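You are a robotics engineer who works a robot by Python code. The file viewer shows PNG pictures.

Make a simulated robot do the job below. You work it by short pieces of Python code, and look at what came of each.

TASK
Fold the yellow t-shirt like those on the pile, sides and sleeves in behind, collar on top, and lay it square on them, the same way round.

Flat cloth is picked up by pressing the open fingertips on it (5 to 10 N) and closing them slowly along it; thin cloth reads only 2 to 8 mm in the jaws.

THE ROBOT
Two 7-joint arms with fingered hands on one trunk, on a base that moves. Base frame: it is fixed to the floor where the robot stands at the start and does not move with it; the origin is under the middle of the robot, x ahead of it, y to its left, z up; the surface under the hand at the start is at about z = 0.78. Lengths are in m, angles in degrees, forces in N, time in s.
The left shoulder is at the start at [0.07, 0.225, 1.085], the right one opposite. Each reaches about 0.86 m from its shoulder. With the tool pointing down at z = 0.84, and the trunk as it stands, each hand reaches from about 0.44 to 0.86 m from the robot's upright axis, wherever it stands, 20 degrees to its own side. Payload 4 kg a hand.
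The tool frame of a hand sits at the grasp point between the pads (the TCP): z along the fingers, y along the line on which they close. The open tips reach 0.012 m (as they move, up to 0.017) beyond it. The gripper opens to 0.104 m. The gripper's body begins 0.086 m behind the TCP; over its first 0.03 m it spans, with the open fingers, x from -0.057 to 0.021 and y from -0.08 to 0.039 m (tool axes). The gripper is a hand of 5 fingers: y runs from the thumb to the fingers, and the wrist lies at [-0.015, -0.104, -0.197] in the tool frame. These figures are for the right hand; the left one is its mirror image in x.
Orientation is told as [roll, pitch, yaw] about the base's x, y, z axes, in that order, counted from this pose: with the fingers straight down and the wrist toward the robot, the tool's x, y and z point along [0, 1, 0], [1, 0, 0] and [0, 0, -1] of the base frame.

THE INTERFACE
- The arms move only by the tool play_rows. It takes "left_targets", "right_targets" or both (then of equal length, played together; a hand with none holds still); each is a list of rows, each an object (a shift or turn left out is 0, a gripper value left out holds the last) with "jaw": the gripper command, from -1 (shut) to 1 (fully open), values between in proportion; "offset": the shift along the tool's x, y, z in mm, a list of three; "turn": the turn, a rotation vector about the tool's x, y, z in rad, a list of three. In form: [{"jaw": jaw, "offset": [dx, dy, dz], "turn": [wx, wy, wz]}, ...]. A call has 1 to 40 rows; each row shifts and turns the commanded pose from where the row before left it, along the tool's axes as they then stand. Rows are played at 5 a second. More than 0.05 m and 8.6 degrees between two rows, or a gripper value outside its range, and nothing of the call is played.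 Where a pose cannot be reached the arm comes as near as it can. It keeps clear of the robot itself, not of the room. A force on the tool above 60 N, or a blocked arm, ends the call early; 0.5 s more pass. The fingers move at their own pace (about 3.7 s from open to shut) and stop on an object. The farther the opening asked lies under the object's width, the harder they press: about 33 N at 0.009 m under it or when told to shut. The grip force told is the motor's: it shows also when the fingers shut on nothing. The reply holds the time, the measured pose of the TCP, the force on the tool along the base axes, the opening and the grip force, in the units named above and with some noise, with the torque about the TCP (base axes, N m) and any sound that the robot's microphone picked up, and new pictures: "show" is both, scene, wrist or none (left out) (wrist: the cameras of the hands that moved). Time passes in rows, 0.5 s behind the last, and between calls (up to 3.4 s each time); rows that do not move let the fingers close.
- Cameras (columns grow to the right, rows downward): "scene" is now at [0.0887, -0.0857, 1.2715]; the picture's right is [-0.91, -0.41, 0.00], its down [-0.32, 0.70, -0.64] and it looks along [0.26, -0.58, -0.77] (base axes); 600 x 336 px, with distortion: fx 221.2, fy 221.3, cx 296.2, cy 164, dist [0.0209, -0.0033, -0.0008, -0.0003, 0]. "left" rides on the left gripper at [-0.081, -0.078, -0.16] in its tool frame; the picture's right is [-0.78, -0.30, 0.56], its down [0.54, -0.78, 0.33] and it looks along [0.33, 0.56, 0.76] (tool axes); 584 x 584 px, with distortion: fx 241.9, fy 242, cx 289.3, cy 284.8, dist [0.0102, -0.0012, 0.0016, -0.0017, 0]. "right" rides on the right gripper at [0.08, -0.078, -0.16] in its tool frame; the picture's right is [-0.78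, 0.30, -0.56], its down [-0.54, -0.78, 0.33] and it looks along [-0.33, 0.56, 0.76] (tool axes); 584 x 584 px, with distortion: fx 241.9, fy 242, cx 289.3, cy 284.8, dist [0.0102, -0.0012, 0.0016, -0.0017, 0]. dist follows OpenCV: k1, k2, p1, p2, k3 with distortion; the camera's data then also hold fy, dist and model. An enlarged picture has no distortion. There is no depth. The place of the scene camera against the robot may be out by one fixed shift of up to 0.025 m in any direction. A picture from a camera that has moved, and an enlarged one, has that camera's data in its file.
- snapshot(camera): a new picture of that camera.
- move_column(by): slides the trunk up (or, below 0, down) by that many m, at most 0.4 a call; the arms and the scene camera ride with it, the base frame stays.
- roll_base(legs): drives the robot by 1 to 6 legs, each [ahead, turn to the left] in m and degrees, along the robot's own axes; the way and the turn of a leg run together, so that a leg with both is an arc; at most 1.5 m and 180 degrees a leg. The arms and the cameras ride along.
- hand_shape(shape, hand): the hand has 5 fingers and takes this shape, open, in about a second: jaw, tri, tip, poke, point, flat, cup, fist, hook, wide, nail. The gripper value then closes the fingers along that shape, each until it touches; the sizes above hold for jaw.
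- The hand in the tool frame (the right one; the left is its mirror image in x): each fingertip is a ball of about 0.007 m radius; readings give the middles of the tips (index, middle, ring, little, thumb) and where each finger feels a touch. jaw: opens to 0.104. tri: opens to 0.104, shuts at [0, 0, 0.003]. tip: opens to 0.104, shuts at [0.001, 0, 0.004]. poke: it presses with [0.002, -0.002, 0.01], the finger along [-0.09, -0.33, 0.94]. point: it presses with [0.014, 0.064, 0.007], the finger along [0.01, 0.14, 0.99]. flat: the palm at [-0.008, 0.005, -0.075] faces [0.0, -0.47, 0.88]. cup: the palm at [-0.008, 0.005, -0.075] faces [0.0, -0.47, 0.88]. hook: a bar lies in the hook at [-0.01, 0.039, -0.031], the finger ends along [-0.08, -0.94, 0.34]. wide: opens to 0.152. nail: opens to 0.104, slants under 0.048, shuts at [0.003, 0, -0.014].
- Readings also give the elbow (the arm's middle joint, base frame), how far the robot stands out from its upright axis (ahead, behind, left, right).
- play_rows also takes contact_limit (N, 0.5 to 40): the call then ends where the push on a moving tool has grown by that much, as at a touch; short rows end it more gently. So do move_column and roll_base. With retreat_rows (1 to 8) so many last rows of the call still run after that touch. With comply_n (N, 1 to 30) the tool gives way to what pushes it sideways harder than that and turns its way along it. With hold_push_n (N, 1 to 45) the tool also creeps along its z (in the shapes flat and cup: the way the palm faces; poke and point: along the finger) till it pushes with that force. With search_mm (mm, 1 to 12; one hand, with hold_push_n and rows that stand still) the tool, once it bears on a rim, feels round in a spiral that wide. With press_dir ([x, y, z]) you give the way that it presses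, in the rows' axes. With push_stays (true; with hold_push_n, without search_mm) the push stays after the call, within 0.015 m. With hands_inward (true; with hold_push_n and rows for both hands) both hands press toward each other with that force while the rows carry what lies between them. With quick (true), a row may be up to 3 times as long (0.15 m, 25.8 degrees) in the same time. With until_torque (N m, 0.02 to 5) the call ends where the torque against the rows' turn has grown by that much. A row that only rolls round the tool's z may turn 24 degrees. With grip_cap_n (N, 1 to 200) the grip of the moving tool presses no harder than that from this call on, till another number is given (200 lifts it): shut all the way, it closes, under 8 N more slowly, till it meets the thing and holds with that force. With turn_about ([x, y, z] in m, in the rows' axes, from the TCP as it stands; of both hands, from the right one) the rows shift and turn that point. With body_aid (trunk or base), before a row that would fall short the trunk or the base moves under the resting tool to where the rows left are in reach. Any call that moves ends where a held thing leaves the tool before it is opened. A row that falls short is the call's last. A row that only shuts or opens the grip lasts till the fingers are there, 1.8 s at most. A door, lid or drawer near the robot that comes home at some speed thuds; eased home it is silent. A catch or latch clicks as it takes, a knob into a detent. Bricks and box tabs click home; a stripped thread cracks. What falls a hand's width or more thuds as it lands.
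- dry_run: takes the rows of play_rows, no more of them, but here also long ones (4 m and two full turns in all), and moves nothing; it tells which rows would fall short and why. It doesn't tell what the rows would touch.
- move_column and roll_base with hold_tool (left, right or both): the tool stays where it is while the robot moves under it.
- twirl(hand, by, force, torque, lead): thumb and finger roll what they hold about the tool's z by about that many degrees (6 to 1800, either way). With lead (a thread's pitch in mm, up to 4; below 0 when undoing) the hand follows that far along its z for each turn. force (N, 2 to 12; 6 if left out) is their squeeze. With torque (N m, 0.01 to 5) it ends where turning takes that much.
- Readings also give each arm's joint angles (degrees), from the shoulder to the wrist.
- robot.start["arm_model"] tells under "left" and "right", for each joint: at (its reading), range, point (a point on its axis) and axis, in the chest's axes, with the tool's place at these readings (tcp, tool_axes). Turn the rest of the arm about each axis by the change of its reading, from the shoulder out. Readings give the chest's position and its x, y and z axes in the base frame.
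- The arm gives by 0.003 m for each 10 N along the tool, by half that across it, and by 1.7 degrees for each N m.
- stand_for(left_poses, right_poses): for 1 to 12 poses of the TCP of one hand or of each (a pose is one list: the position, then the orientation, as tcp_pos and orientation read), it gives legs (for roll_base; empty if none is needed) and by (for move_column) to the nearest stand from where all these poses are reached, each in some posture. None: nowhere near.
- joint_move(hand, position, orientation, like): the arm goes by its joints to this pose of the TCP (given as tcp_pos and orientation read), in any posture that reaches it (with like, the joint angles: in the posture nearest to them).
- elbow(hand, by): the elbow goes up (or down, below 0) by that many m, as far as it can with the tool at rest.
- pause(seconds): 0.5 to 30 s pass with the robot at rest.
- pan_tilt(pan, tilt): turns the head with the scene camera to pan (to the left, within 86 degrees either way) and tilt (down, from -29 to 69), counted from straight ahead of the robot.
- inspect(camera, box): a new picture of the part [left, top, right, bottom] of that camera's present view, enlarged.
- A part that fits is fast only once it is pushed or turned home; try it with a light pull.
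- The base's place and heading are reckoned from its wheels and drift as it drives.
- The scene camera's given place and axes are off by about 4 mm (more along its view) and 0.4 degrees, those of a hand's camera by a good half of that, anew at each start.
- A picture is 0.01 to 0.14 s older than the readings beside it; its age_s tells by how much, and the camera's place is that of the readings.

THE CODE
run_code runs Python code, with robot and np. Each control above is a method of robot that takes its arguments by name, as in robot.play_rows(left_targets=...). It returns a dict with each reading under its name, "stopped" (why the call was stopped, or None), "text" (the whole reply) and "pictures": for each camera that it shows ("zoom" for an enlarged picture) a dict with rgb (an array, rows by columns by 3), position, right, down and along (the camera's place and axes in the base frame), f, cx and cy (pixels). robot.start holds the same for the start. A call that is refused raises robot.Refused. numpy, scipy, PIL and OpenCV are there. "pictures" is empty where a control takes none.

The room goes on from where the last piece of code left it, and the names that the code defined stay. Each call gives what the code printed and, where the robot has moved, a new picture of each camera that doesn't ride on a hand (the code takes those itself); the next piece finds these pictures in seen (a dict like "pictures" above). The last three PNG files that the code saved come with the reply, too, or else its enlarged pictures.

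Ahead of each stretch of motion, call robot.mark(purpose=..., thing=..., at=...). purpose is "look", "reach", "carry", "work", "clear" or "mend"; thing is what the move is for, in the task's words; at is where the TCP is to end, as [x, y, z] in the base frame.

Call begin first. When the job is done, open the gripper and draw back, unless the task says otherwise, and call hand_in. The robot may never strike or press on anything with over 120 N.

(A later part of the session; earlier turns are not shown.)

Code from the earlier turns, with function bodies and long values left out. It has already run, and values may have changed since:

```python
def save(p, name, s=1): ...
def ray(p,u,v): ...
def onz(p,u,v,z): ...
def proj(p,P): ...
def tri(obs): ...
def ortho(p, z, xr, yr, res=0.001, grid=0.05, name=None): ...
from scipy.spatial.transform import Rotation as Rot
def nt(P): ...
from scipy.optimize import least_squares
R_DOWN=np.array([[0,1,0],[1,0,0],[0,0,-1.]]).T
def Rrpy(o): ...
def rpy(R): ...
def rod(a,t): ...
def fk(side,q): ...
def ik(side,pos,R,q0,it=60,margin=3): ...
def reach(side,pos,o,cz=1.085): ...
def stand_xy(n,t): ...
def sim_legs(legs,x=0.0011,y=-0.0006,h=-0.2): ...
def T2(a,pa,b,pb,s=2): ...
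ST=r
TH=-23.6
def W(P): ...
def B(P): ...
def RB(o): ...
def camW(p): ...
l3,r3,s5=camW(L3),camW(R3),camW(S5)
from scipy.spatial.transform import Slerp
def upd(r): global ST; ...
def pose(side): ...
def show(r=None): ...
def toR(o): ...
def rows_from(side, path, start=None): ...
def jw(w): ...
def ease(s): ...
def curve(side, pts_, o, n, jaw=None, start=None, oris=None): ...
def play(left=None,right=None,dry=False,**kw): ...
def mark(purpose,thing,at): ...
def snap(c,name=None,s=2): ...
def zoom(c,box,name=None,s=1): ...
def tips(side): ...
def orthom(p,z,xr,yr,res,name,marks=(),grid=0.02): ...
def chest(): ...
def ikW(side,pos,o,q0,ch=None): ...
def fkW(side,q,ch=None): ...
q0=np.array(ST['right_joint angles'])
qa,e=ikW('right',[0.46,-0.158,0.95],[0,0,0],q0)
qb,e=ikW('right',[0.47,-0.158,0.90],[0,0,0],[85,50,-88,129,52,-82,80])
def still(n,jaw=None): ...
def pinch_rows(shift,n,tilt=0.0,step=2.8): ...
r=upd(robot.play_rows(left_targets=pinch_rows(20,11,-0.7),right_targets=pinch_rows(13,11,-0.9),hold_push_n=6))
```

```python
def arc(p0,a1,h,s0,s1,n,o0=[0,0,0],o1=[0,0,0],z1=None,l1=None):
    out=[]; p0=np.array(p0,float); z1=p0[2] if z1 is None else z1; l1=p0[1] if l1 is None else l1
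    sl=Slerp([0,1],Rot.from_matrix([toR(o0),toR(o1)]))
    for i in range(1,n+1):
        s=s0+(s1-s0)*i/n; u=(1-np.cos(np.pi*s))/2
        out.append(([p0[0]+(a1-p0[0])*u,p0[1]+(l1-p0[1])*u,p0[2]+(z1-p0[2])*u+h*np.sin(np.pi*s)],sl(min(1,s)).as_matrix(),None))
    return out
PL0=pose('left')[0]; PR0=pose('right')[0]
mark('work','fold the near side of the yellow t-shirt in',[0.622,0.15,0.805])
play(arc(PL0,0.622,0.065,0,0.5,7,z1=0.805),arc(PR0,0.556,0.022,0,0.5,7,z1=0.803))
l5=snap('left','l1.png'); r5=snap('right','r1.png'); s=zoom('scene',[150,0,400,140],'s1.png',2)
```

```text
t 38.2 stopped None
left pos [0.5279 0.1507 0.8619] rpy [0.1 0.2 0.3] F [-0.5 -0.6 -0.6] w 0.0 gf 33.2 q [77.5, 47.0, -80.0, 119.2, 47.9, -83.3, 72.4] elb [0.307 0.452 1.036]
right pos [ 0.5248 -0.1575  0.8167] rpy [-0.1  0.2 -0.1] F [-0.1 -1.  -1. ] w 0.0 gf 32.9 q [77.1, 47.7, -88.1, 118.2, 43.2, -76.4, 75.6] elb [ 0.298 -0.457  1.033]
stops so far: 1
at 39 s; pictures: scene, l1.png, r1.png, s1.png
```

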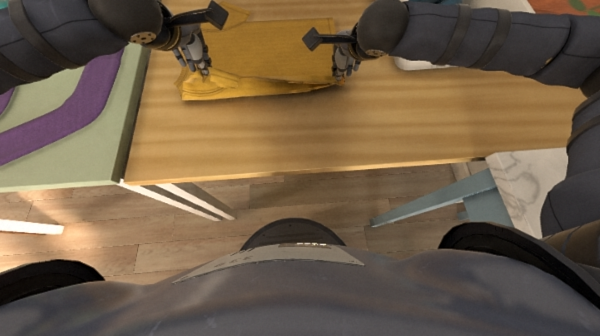

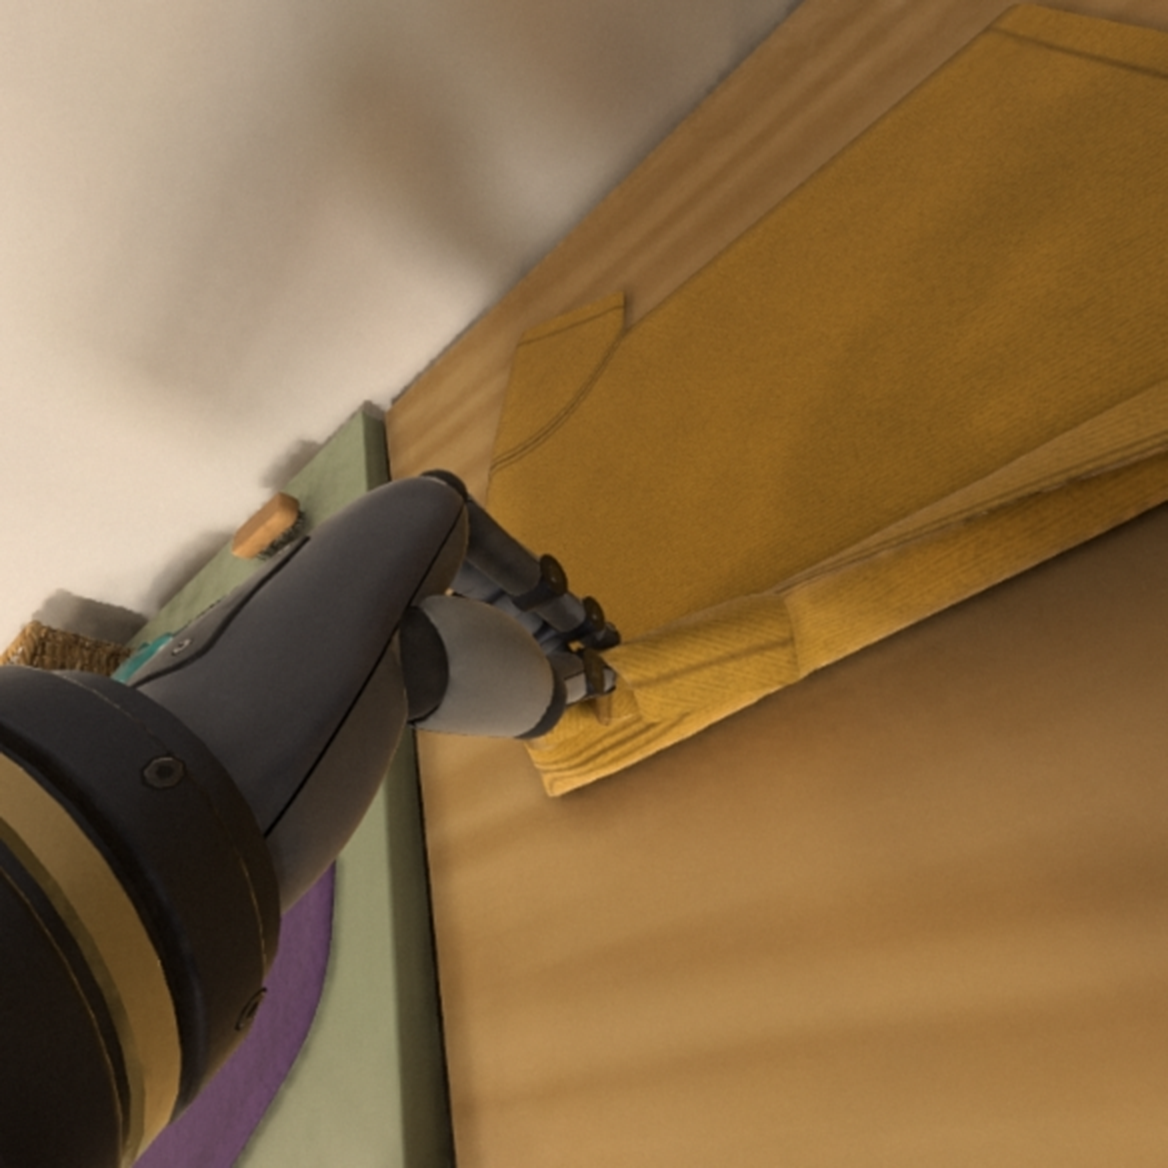

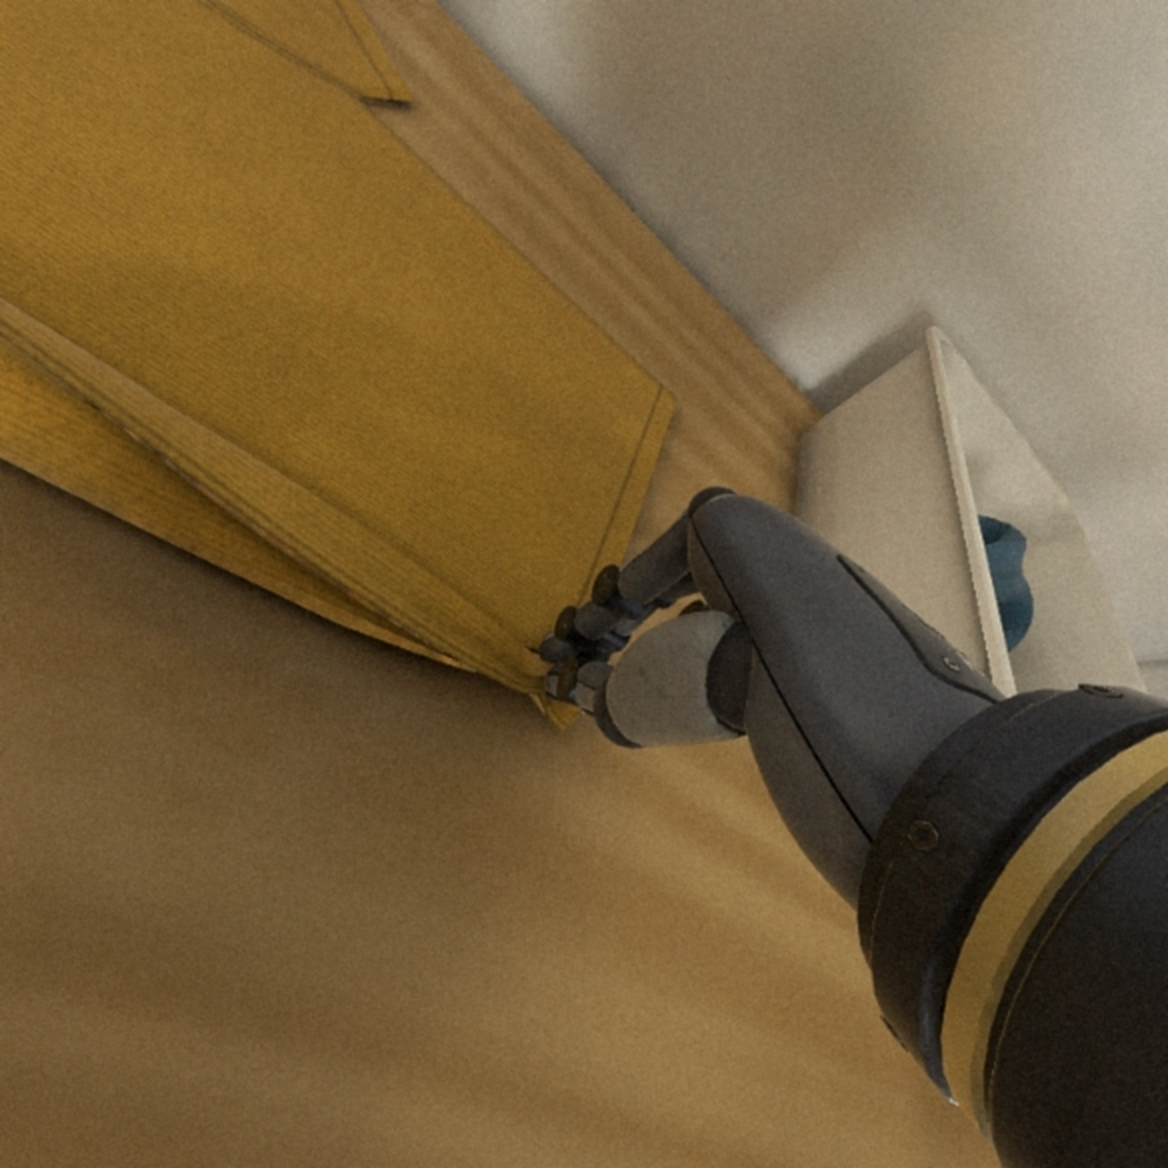

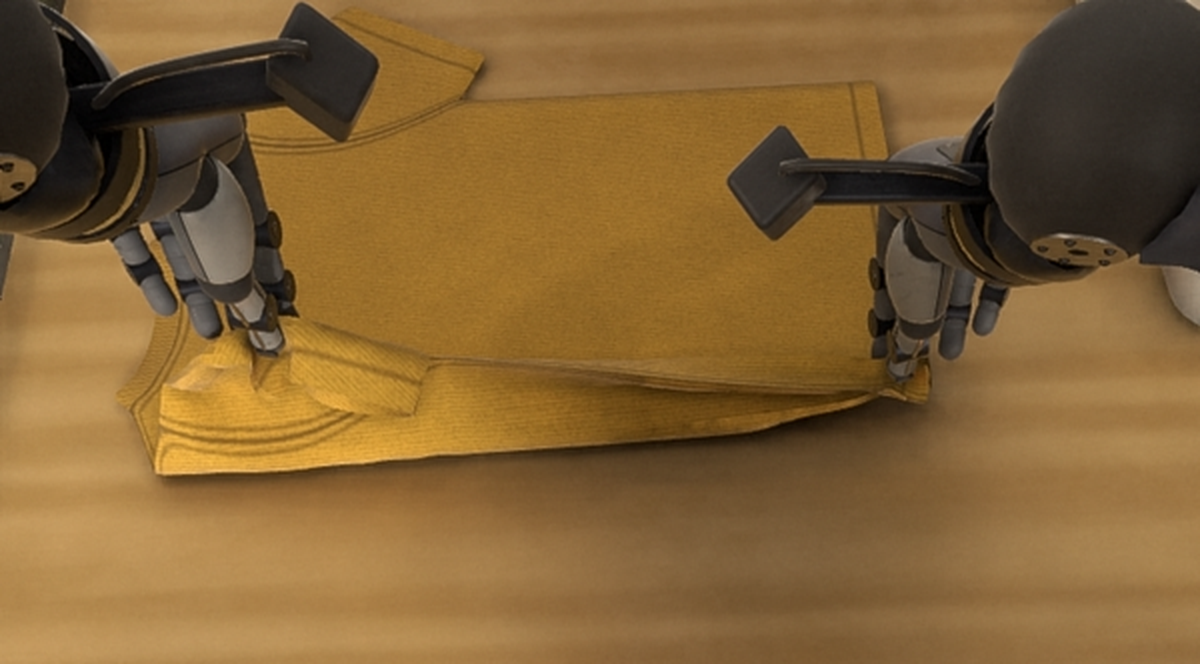

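```python
def arc2(p0,a1,h,n,z1,pitch1,s0=0.5,pitch0=0,yaw=0):
    A=arc(p0,a1,h,s0,1,n,z1=z1); return [(p,[0,pitch0+(pitch1-pitch0)*(i+1)/n,yaw],None) for i,(p,o,j) in enumerate(A)]
pl=arc2(PL0,0.622,0.065,8,0.808,25); pr=arc2(PR0,0.556,0.022,8,0.804,30)
play(pl,pr,dry=True)
play(pl,pr)
l5=snap('left','l1.png'); r5=snap('right','r1.png'); s=zoom('scene',[150,0,400,140],'s1.png',2)
```

```text
every row is in reach
left fingertips at the last pose, as now bent (base frame): [[0.495, -0.452, 0.802], [0.501, -0.434, 0.804], [0.507, -0.42, 0.807], [0.52, -0.409, 0.818], [0.489, -0.442, 0.807]]
right fingertips at the last pose, as now bent (base frame): [[0.316, -0.694, 0.799], [0.31, -0.709, 0.799], [0.301, -0.726, 0.803], [0.303, -0.742, 0.814], [0.305, -0.698, 0.805]]
t 40.8 stopped None
left pos [0.6215 0.1494 0.8078] rpy [-0.1 24.8 -0.3] F [-0.8 -1.2  1.5] w 0.0 gf 33.2 q [78.5, 27.8, -79.9, 71.0, 70.7, -82.0, 42.7] elb [0.368 0.359 1.028]
right pos [ 0.5556 -0.1583  0.8044] rpy [ 0.  29.9  0.3] F [ 0.5  0.2 -1. ] w 0.0 gf 33.0 q [80.5, 34.3, -85.6, 84.4, 76.9, -83.6, 49.6] elb [ 0.348 -0.396  1.039]
stops so far: 1
at 41 s; pictures: scene, l1.png, r1.png, s1.png
```

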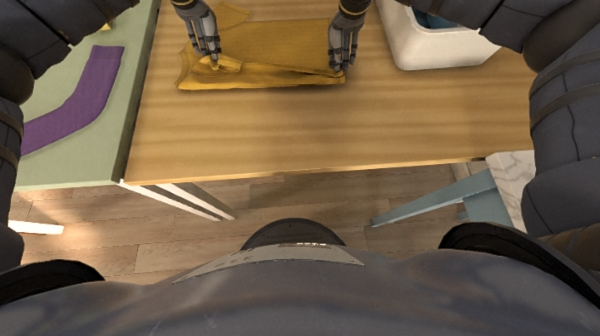

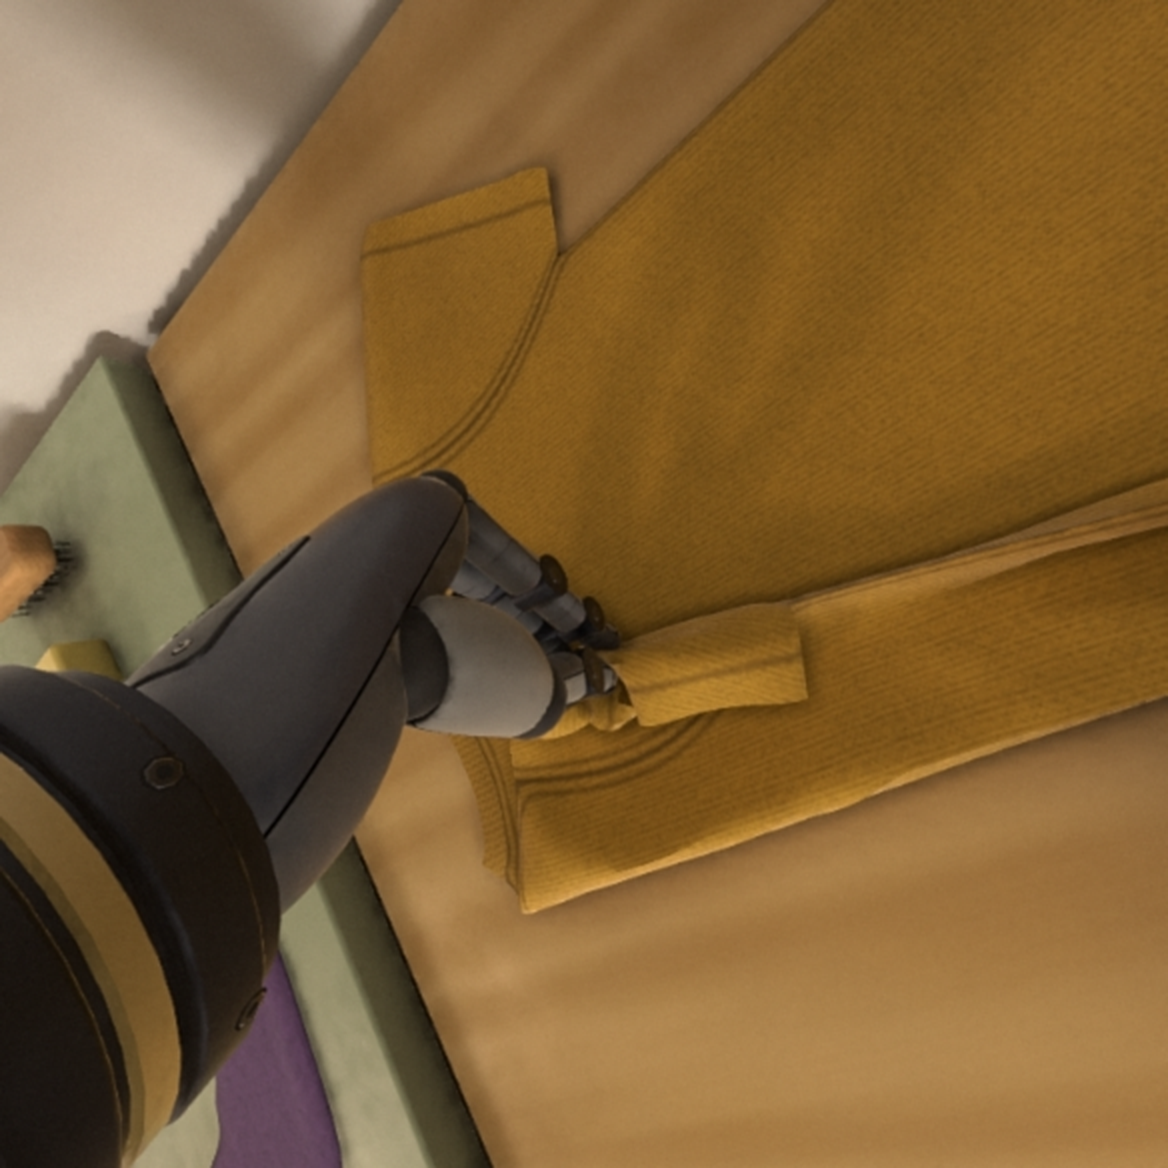

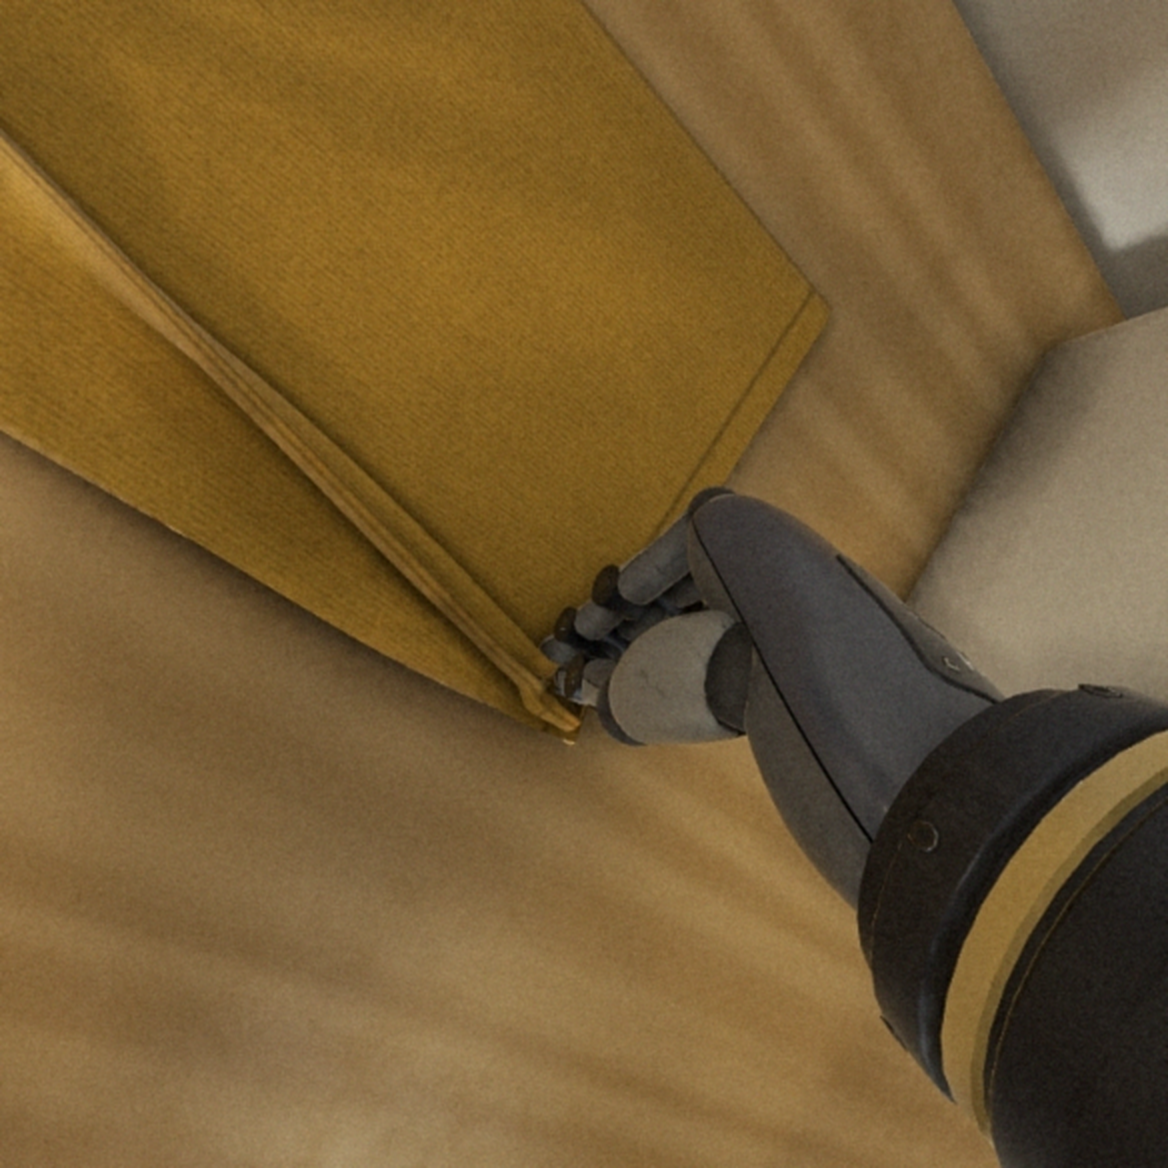

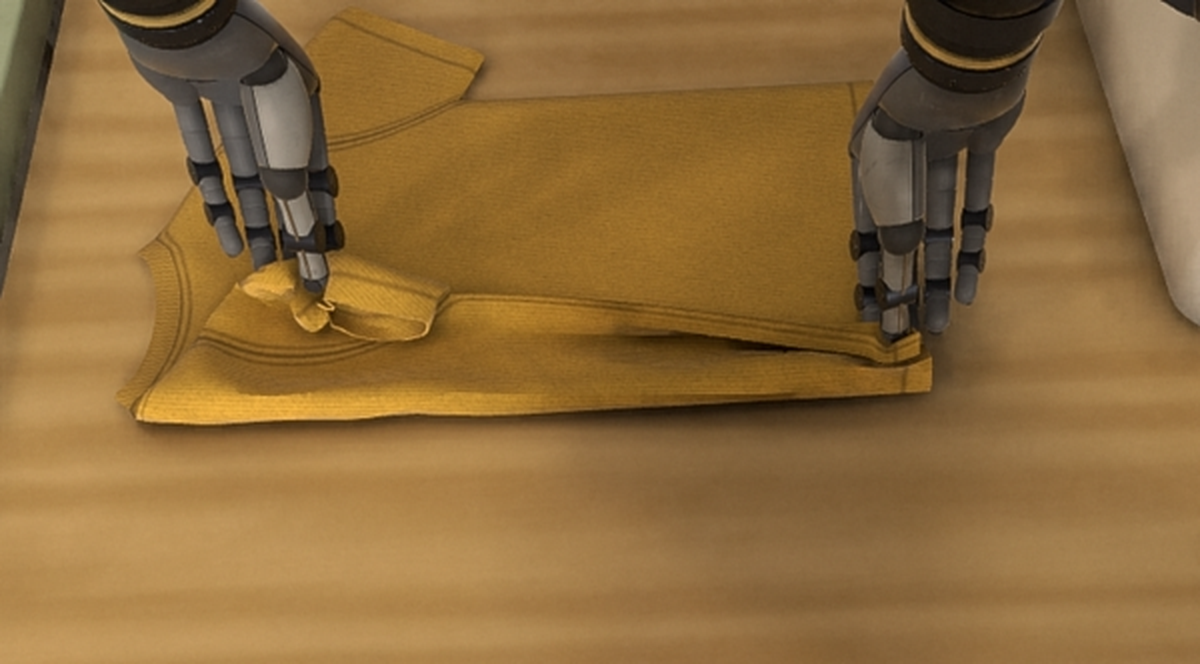

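```python
# calibrate the scene camera's fixed shift on known shirt points
def calib():
    known={(748,642):None}
sp={'hem near':((712,643),(0.451,-0.183)),'hem far':((716,238),(0.779,-0.186)),'pit near':((385,638),(0.453,0.0795)),'pit far':((389,233),(0.787,0.074)),'neck near':((155,494),(0.569,0.2686)),'neck far':((160,364),(0.683,0.265)),'tip':((296,751),(0.361,0.157))}
obs=[]
for k,((c,rr),(a,l)) in sp.items():
    uv=proj(s5,np.array([0.95-rr*0.0008,0.4-c*0.0008,0.782]))[0]; obs.append((uv,np.array([a,l,0.784])))
def res(d):
    q=dict(s5); q['position']=s5['position']+d
    return np.concatenate([onz(q,*uv,0.784)[:2]-P[:2] for uv,P in obs])
sol=least_squares(res,np.zeros(3)); DS=sol.x; print(DS,res(DS))
def fixS(p):
    q=dict(p); c,Rc=chest(); q['position']=p['position']+Rc@DS; return q
ortho(fixS(s),0.787,(0.45,0.9),(-0.25,0.33),res=0.0005,grid=0.02,name='o1.png')
for uv in [(524,913),(800,815),(1160,703)]: print('L',onz(l5,uv[0]/2,uv[1]/2,0.787))
for uv in [(2,432),(300,600),(570,744)]: print('R',onz(r5,uv[0]/2,uv[1]/2,0.787))
```

```text
[ 0.0087 -0.0123  0.0109] [-0.0005 -0.002   0.0017 -0.0023  0.0016  0.0021 -0.0022  0.0044  0.003
  0.0006 -0.005   0.0001  0.0014 -0.0028]
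L [0.5376 0.2519 0.787 ]
L [0.5319 0.115  0.787 ]
L [0.5241 0.0048 0.787 ]
R [0.5257 0.0253 0.787 ]
R [ 0.523 -0.065  0.787]
R [ 0.5233 -0.1875  0.787 ]
at 41 s; pictures: o1.png
```

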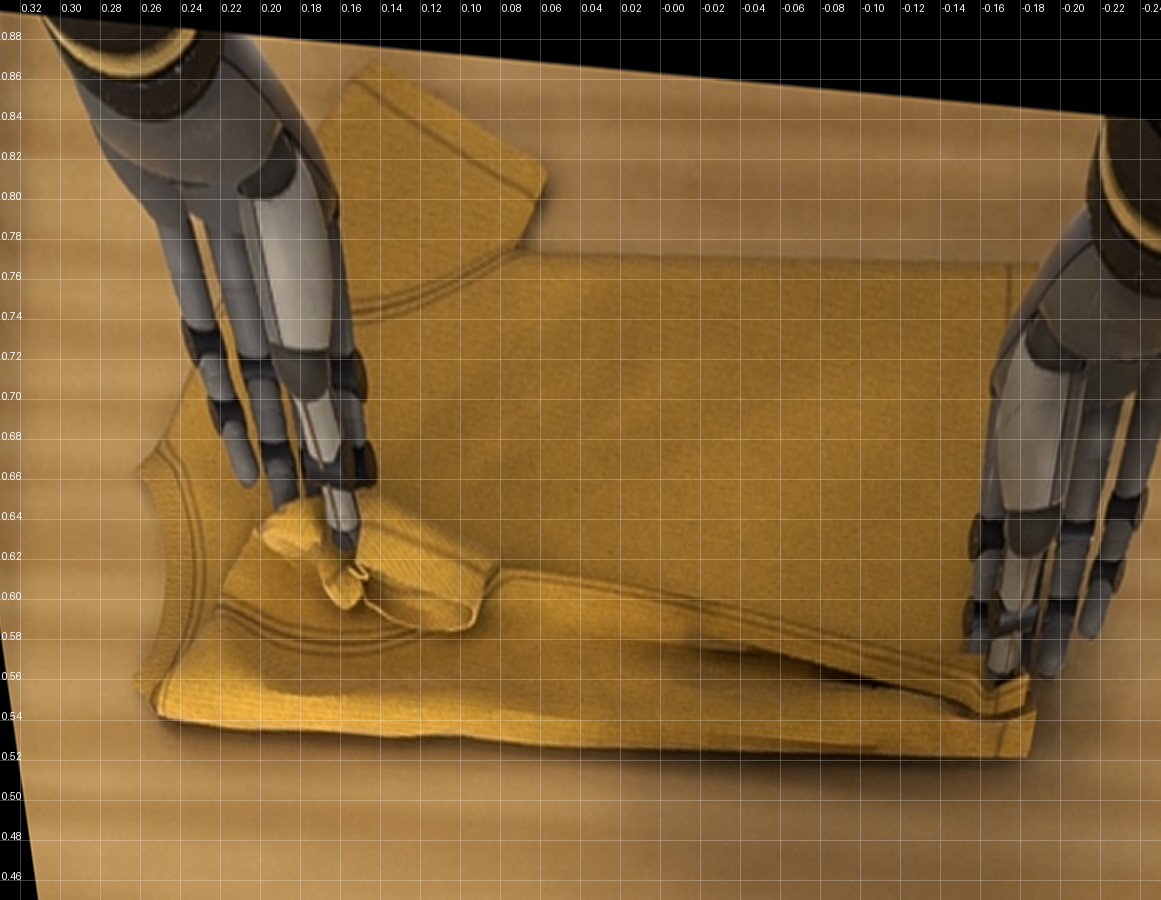

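```python
mark('clear','near side of the yellow t-shirt',[0.66,0.15,0.815])
pl=[([0.619,0.15,0.808],[0,25,0],None),([0.619,0.15,0.808],[0,25,0],jw(0.04)),([0.621,0.15,0.809],[0,24,0],None),([0.625,0.15,0.810],[0,22,0],None),([0.631,0.15,0.811],[0,19,0],None),([0.639,0.15,0.811],[0,16,0],None),([0.649,0.15,0.811],[0,13,0],None),([0.660,0.15,0.812],[0,10,0],None)]
pr=[([0.562,-0.158,0.804],[0,30,0],None),([0.562,-0.158,0.804],[0,30,0],jw(0.032)),([0.564,-0.158,0.805],[0,28,0],None),([0.568,-0.158,0.806],[0,25,0],None),([0.574,-0.158,0.807],[0,21,0],None),([0.582,-0.158,0.807],[0,17,0],None),([0.591,-0.158,0.807],[0,13,0],None),([0.600,-0.158,0.807],[0,10,0],None)]
play(pl,pr)
l5=zoom('left',[170,200,470,500],'l1.png'); r5=zoom('right',[100,180,400,480],'r1.png'); s=zoom('scene',[150,0,400,140],'s1.png',2)
```

```text
t 43.8 stopped None
left pos [0.66   0.1493 0.8123] rpy [-0.1 10.3  0.1] F [-2.  -0.7 -0.1] w 0.0407 gf 0.0 q [77.7, 30.2, -80.3, 76.4, 59.2, -72.4, 48.7] elb [0.361 0.372 1.025]
right pos [ 0.5998 -0.1573  0.8066] rpy [ 0.2 10.2  0. ] F [-1.3 -1.2  0.9] w 0.0331 gf 0.0 q [80.2, 37.9, -87.5, 92.8, 59.4, -71.8, 59.0] elb [ 0.336 -0.414  1.039]
stops so far: 1
at 44 s; pictures: scene, l1.png, r1.png, s1.png
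```

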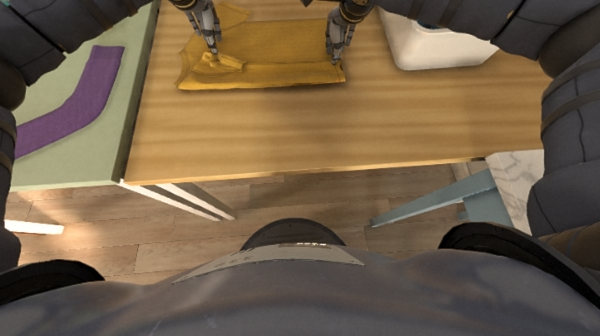

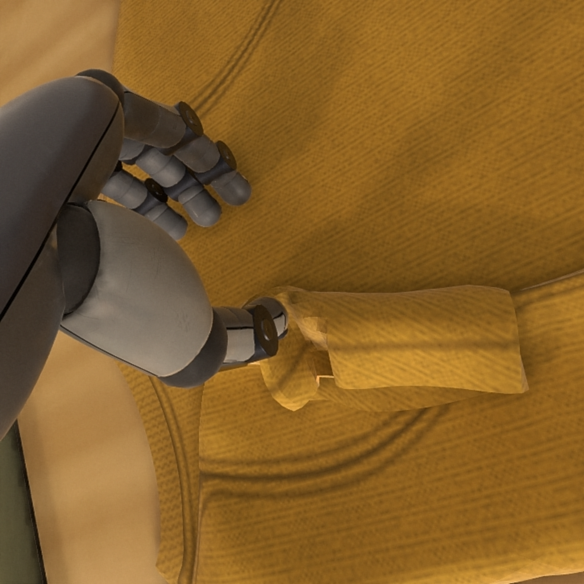

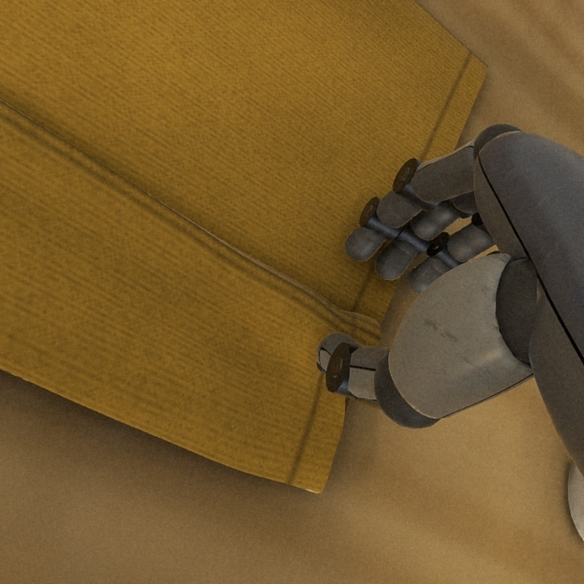

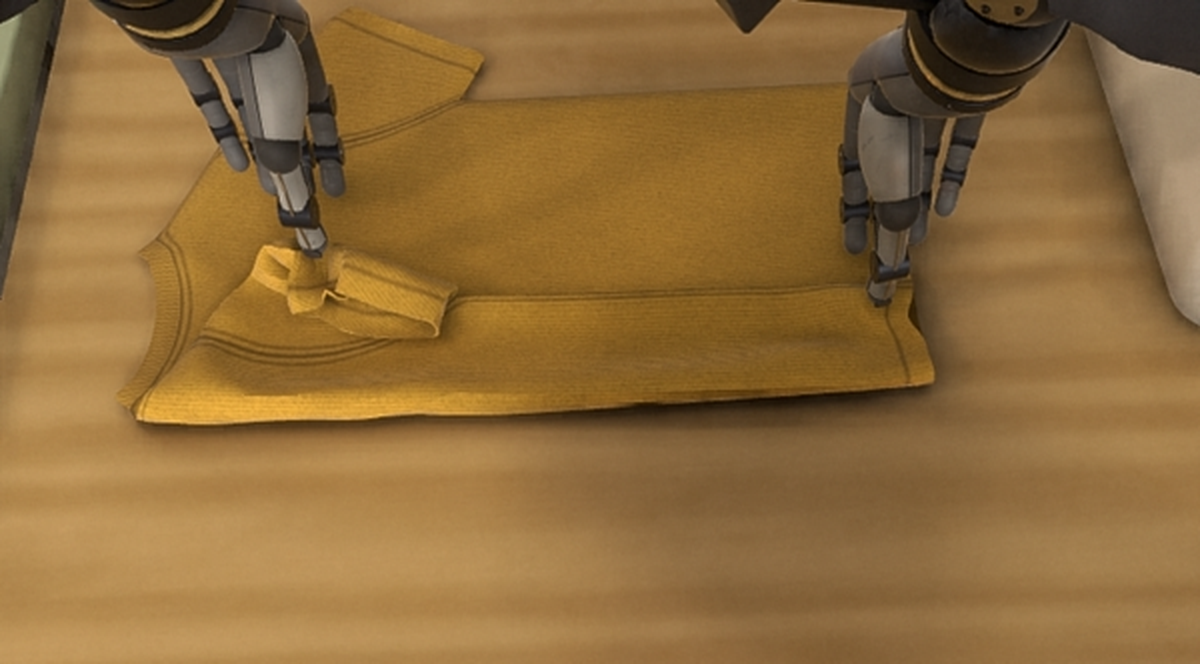

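```python
sf=fixS(s)
def TT(a,pa,sa,b,pb,sb):
    X,e=tri([(a,(pa[0]+.5)/sa-.5,(pa[1]+.5)/sa-.5),(b,(pb[0]+.5)/sb-.5,(pb[1]+.5)/sb-.5)]); return X,round(e[0],4)
for k,(a,b) in {'pit':((513,292),(456,296)),'cuff corner':((527,391),(438,337)),'seam top':((200,478),(197,341)),'cuff tip':((295,409),(298,314)),'cuff mid':((338,388),(340,288))}.items():
    print(k,TT(l5,a,1,sf,b,2))
print(tips('left')); print(tips('right'))
l6=snap('left','l1.png'); r6=snap('right','r1.png')
```

```text
pit (array([0.6051, 0.0729, 0.7961]), 0.0018)
cuff corner (array([0.5776, 0.0849, 0.7945]), 0.0004)
seam top (array([0.5899, 0.2197, 0.7919]), 0.0001)
cuff tip (array([0.5997, 0.1626, 0.7962]), 0.0002)
cuff mid (array([0.6012, 0.1356, 0.811 ]), 0.0007)
[[0.6858 0.1425 0.8036]
 [0.6856 0.1603 0.8029]
 [0.6877 0.177  0.8068]
 [0.6916 0.1923 0.8177]
 [0.6322 0.1484 0.8141]]
[[ 0.6217 -0.1516  0.799 ]
 [ 0.6219 -0.1683  0.7983]
 [ 0.6219 -0.1854  0.8021]
 [ 0.6277 -0.2001  0.8137]
 [ 0.5752 -0.1575  0.8074]]
at 44 s; pictures: l1.png, r1.png
```

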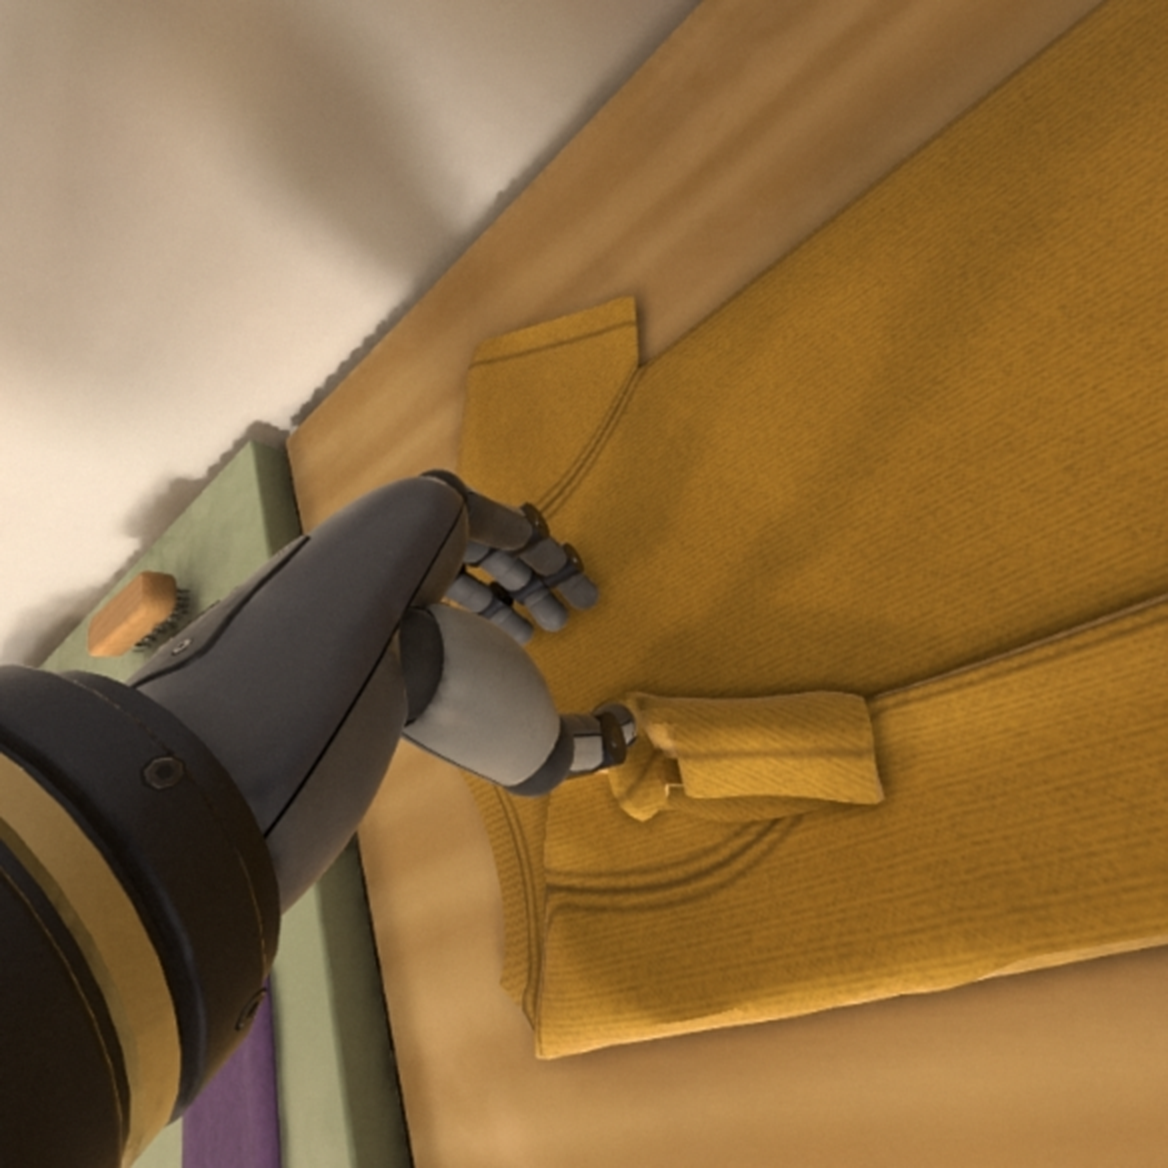

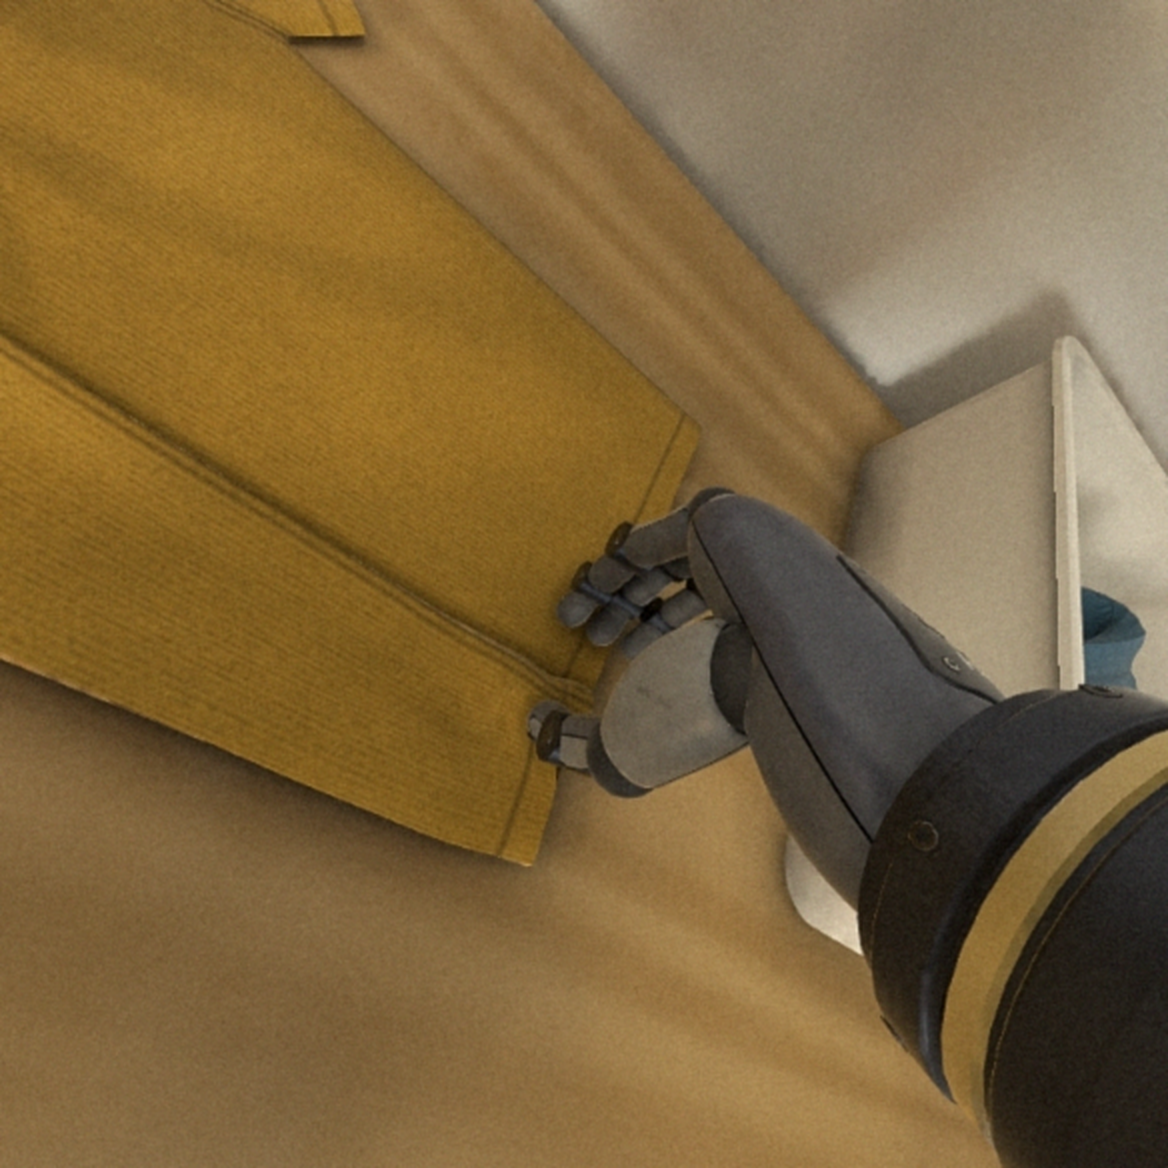

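```python
mark('mend','turned-back cuff of the near sleeve',[0.70,0.135,0.80])
pl=[([0.662,0.149,0.826],[0,8,0],None),([0.652,0.147,0.840],[0,5,0],jw(0.004)),([0.632,0.144,0.846],[0,2,0],None),([0.610,0.141,0.846],[0,-1,0],None),([0.590,0.138,0.842],[0,-4,0],None),([0.576,0.136,0.834],[0,-7,0],None),([0.570,0.135,0.824],[0,-10,0],None),([0.569,0.135,0.814],[0,-10,0],None),([0.570,0.135,0.806],[0,-10,0],None),([0.574,0.135,0.801],[0,-10,0],None)]
pl+=[([a,0.135,0.8005],[0,-10,0],None) for a in np.linspace(0.584,0.694,10)]
pl+=[([0.702,0.135,0.808],[0,-8,0],None),([0.708,0.136,0.825],[0,-4,0],None),([0.712,0.138,0.845],[0,0,0],None)]
pr=[([0.608,-0.158,0.805],[0,6,0],None),([0.618,-0.158,0.803],[0,3,0],None),([0.630,-0.158,0.803],[0,0,0],None),([0.642,-0.158,0.808],[0,0,0],None),([0.655,-0.158,0.822],[0,0,0],None),([0.665,-0.158,0.836],[0,0,0],None),([0.67,-0.158,0.842],[0,0,0],None)]
pr+=[pr[-1]]*(len(pl)-len(pr))
play(pl,pr)
l6=snap('left','l1.png'); s=zoom('scene',[150,0,400,140],'s1.png',2)
```

```text
t 49.0 stopped None
left pos [0.7117 0.1386 0.8446] rpy [ 0.  -0.1 -0.2] F [-0.5 -1.5 -0.3] w 0.0025 gf 0.1 q [80.7, 27.2, -81.8, 71.8, 53.4, -65.3, 50.0] elb [0.371 0.356 1.039]
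right pos [ 0.67   -0.1584  0.8422] rpy [-0.2 -0.3 -0.1] F [ 0.4 -0.4  0.1] w 0.0331 gf 0.1 q [82.0, 34.2, -85.8, 84.5, 52.9, -66.3, 56.5] elb [ 0.349 -0.396  1.047]
stops so far: 1
at 49 s; pictures: scene, l1.png, s1.png
```

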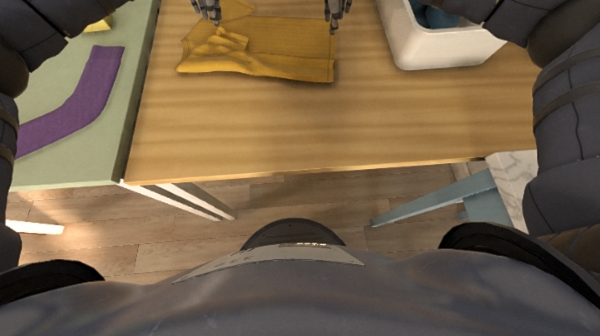

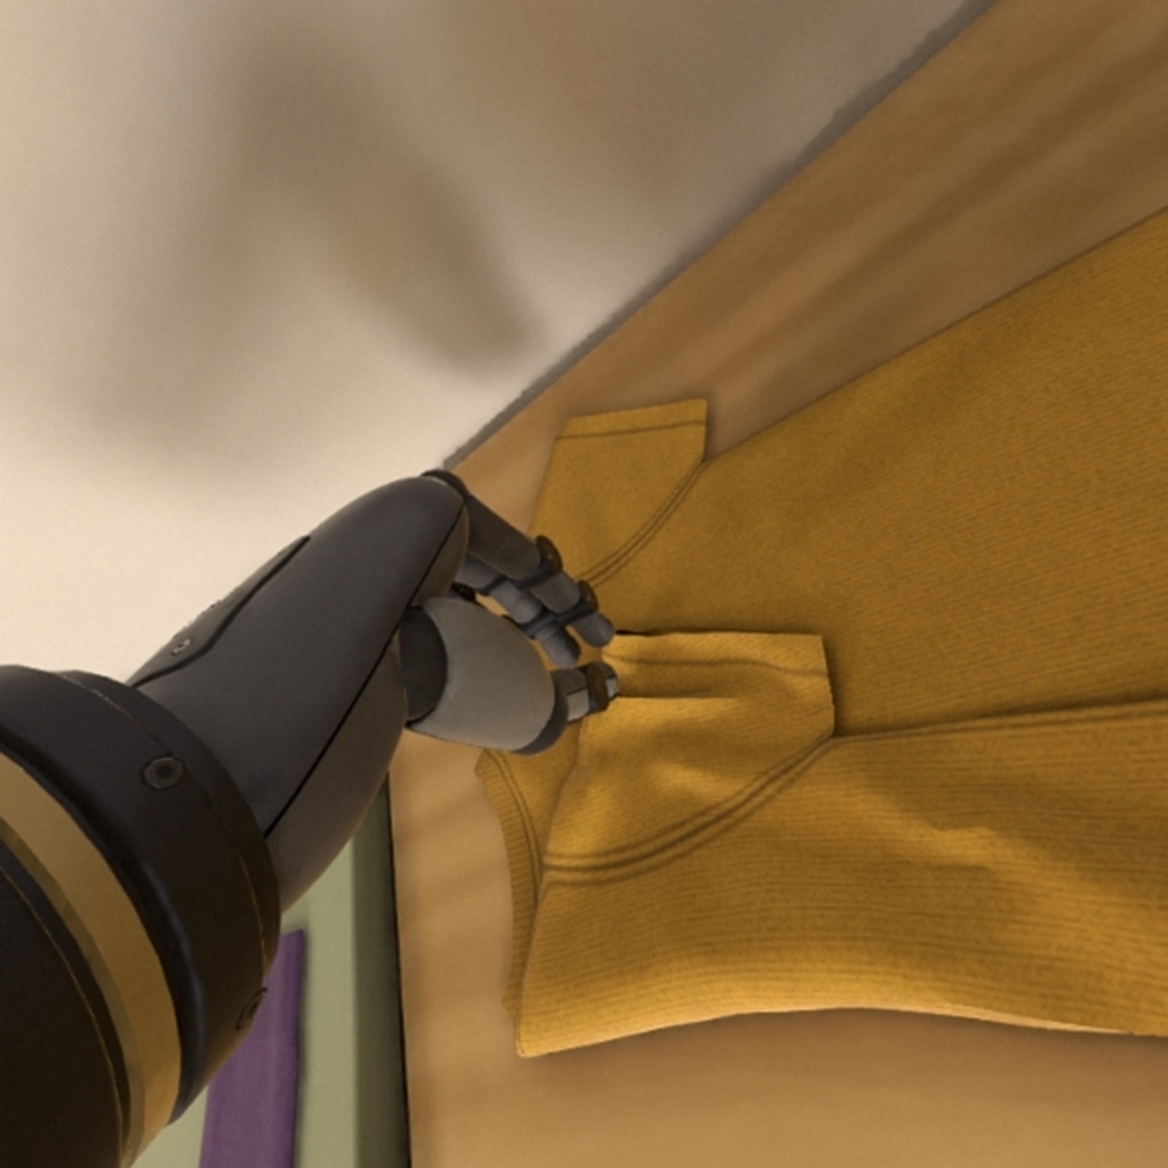

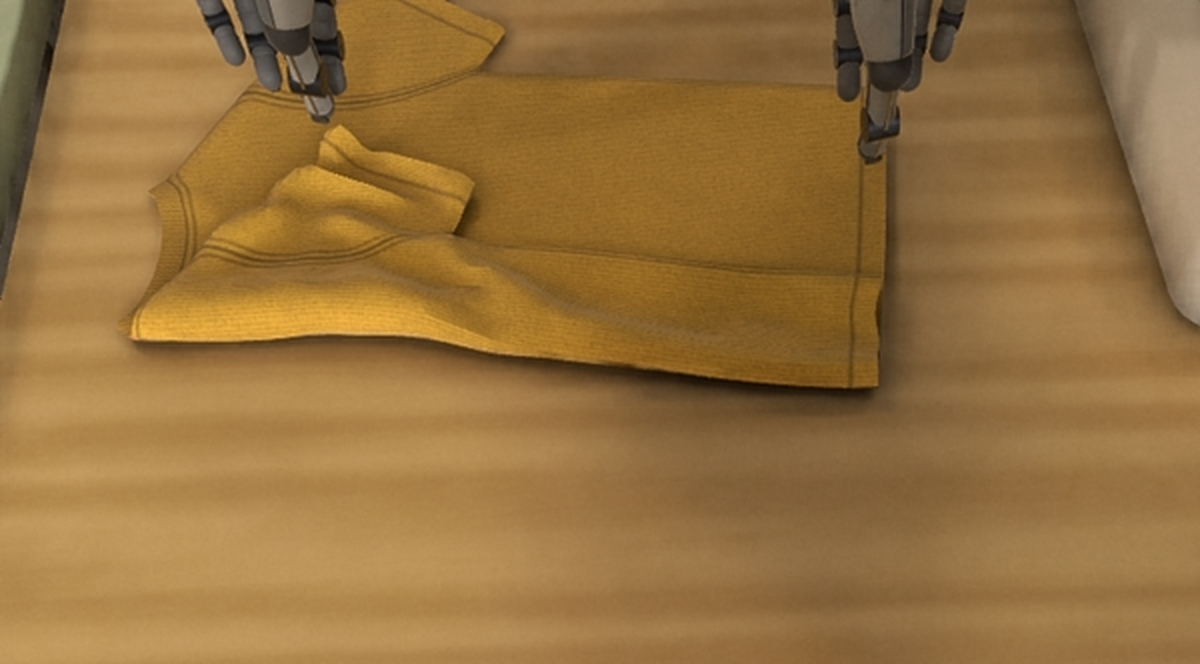

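```python
mark('look','yellow t-shirt',[0.712,0.138,0.845])
r=upd(robot.pan_tilt(pan=3,tilt=52))
s=zoom('scene',[170,40,420,180],'s1.png',2); sf=fixS(s)
ortho(sf,0.787,(0.45,1.0),(-0.25,0.33),res=0.0005,grid=0.02,name='o1.png')
ortho(l6,0.787,(0.45,1.0),(-0.25,0.33),res=0.0005,grid=0.02,name='o2.png')
r6=snap('right')
```

```text
at 50 s; pictures: scene, s1.png, o1.png, o2.png
```

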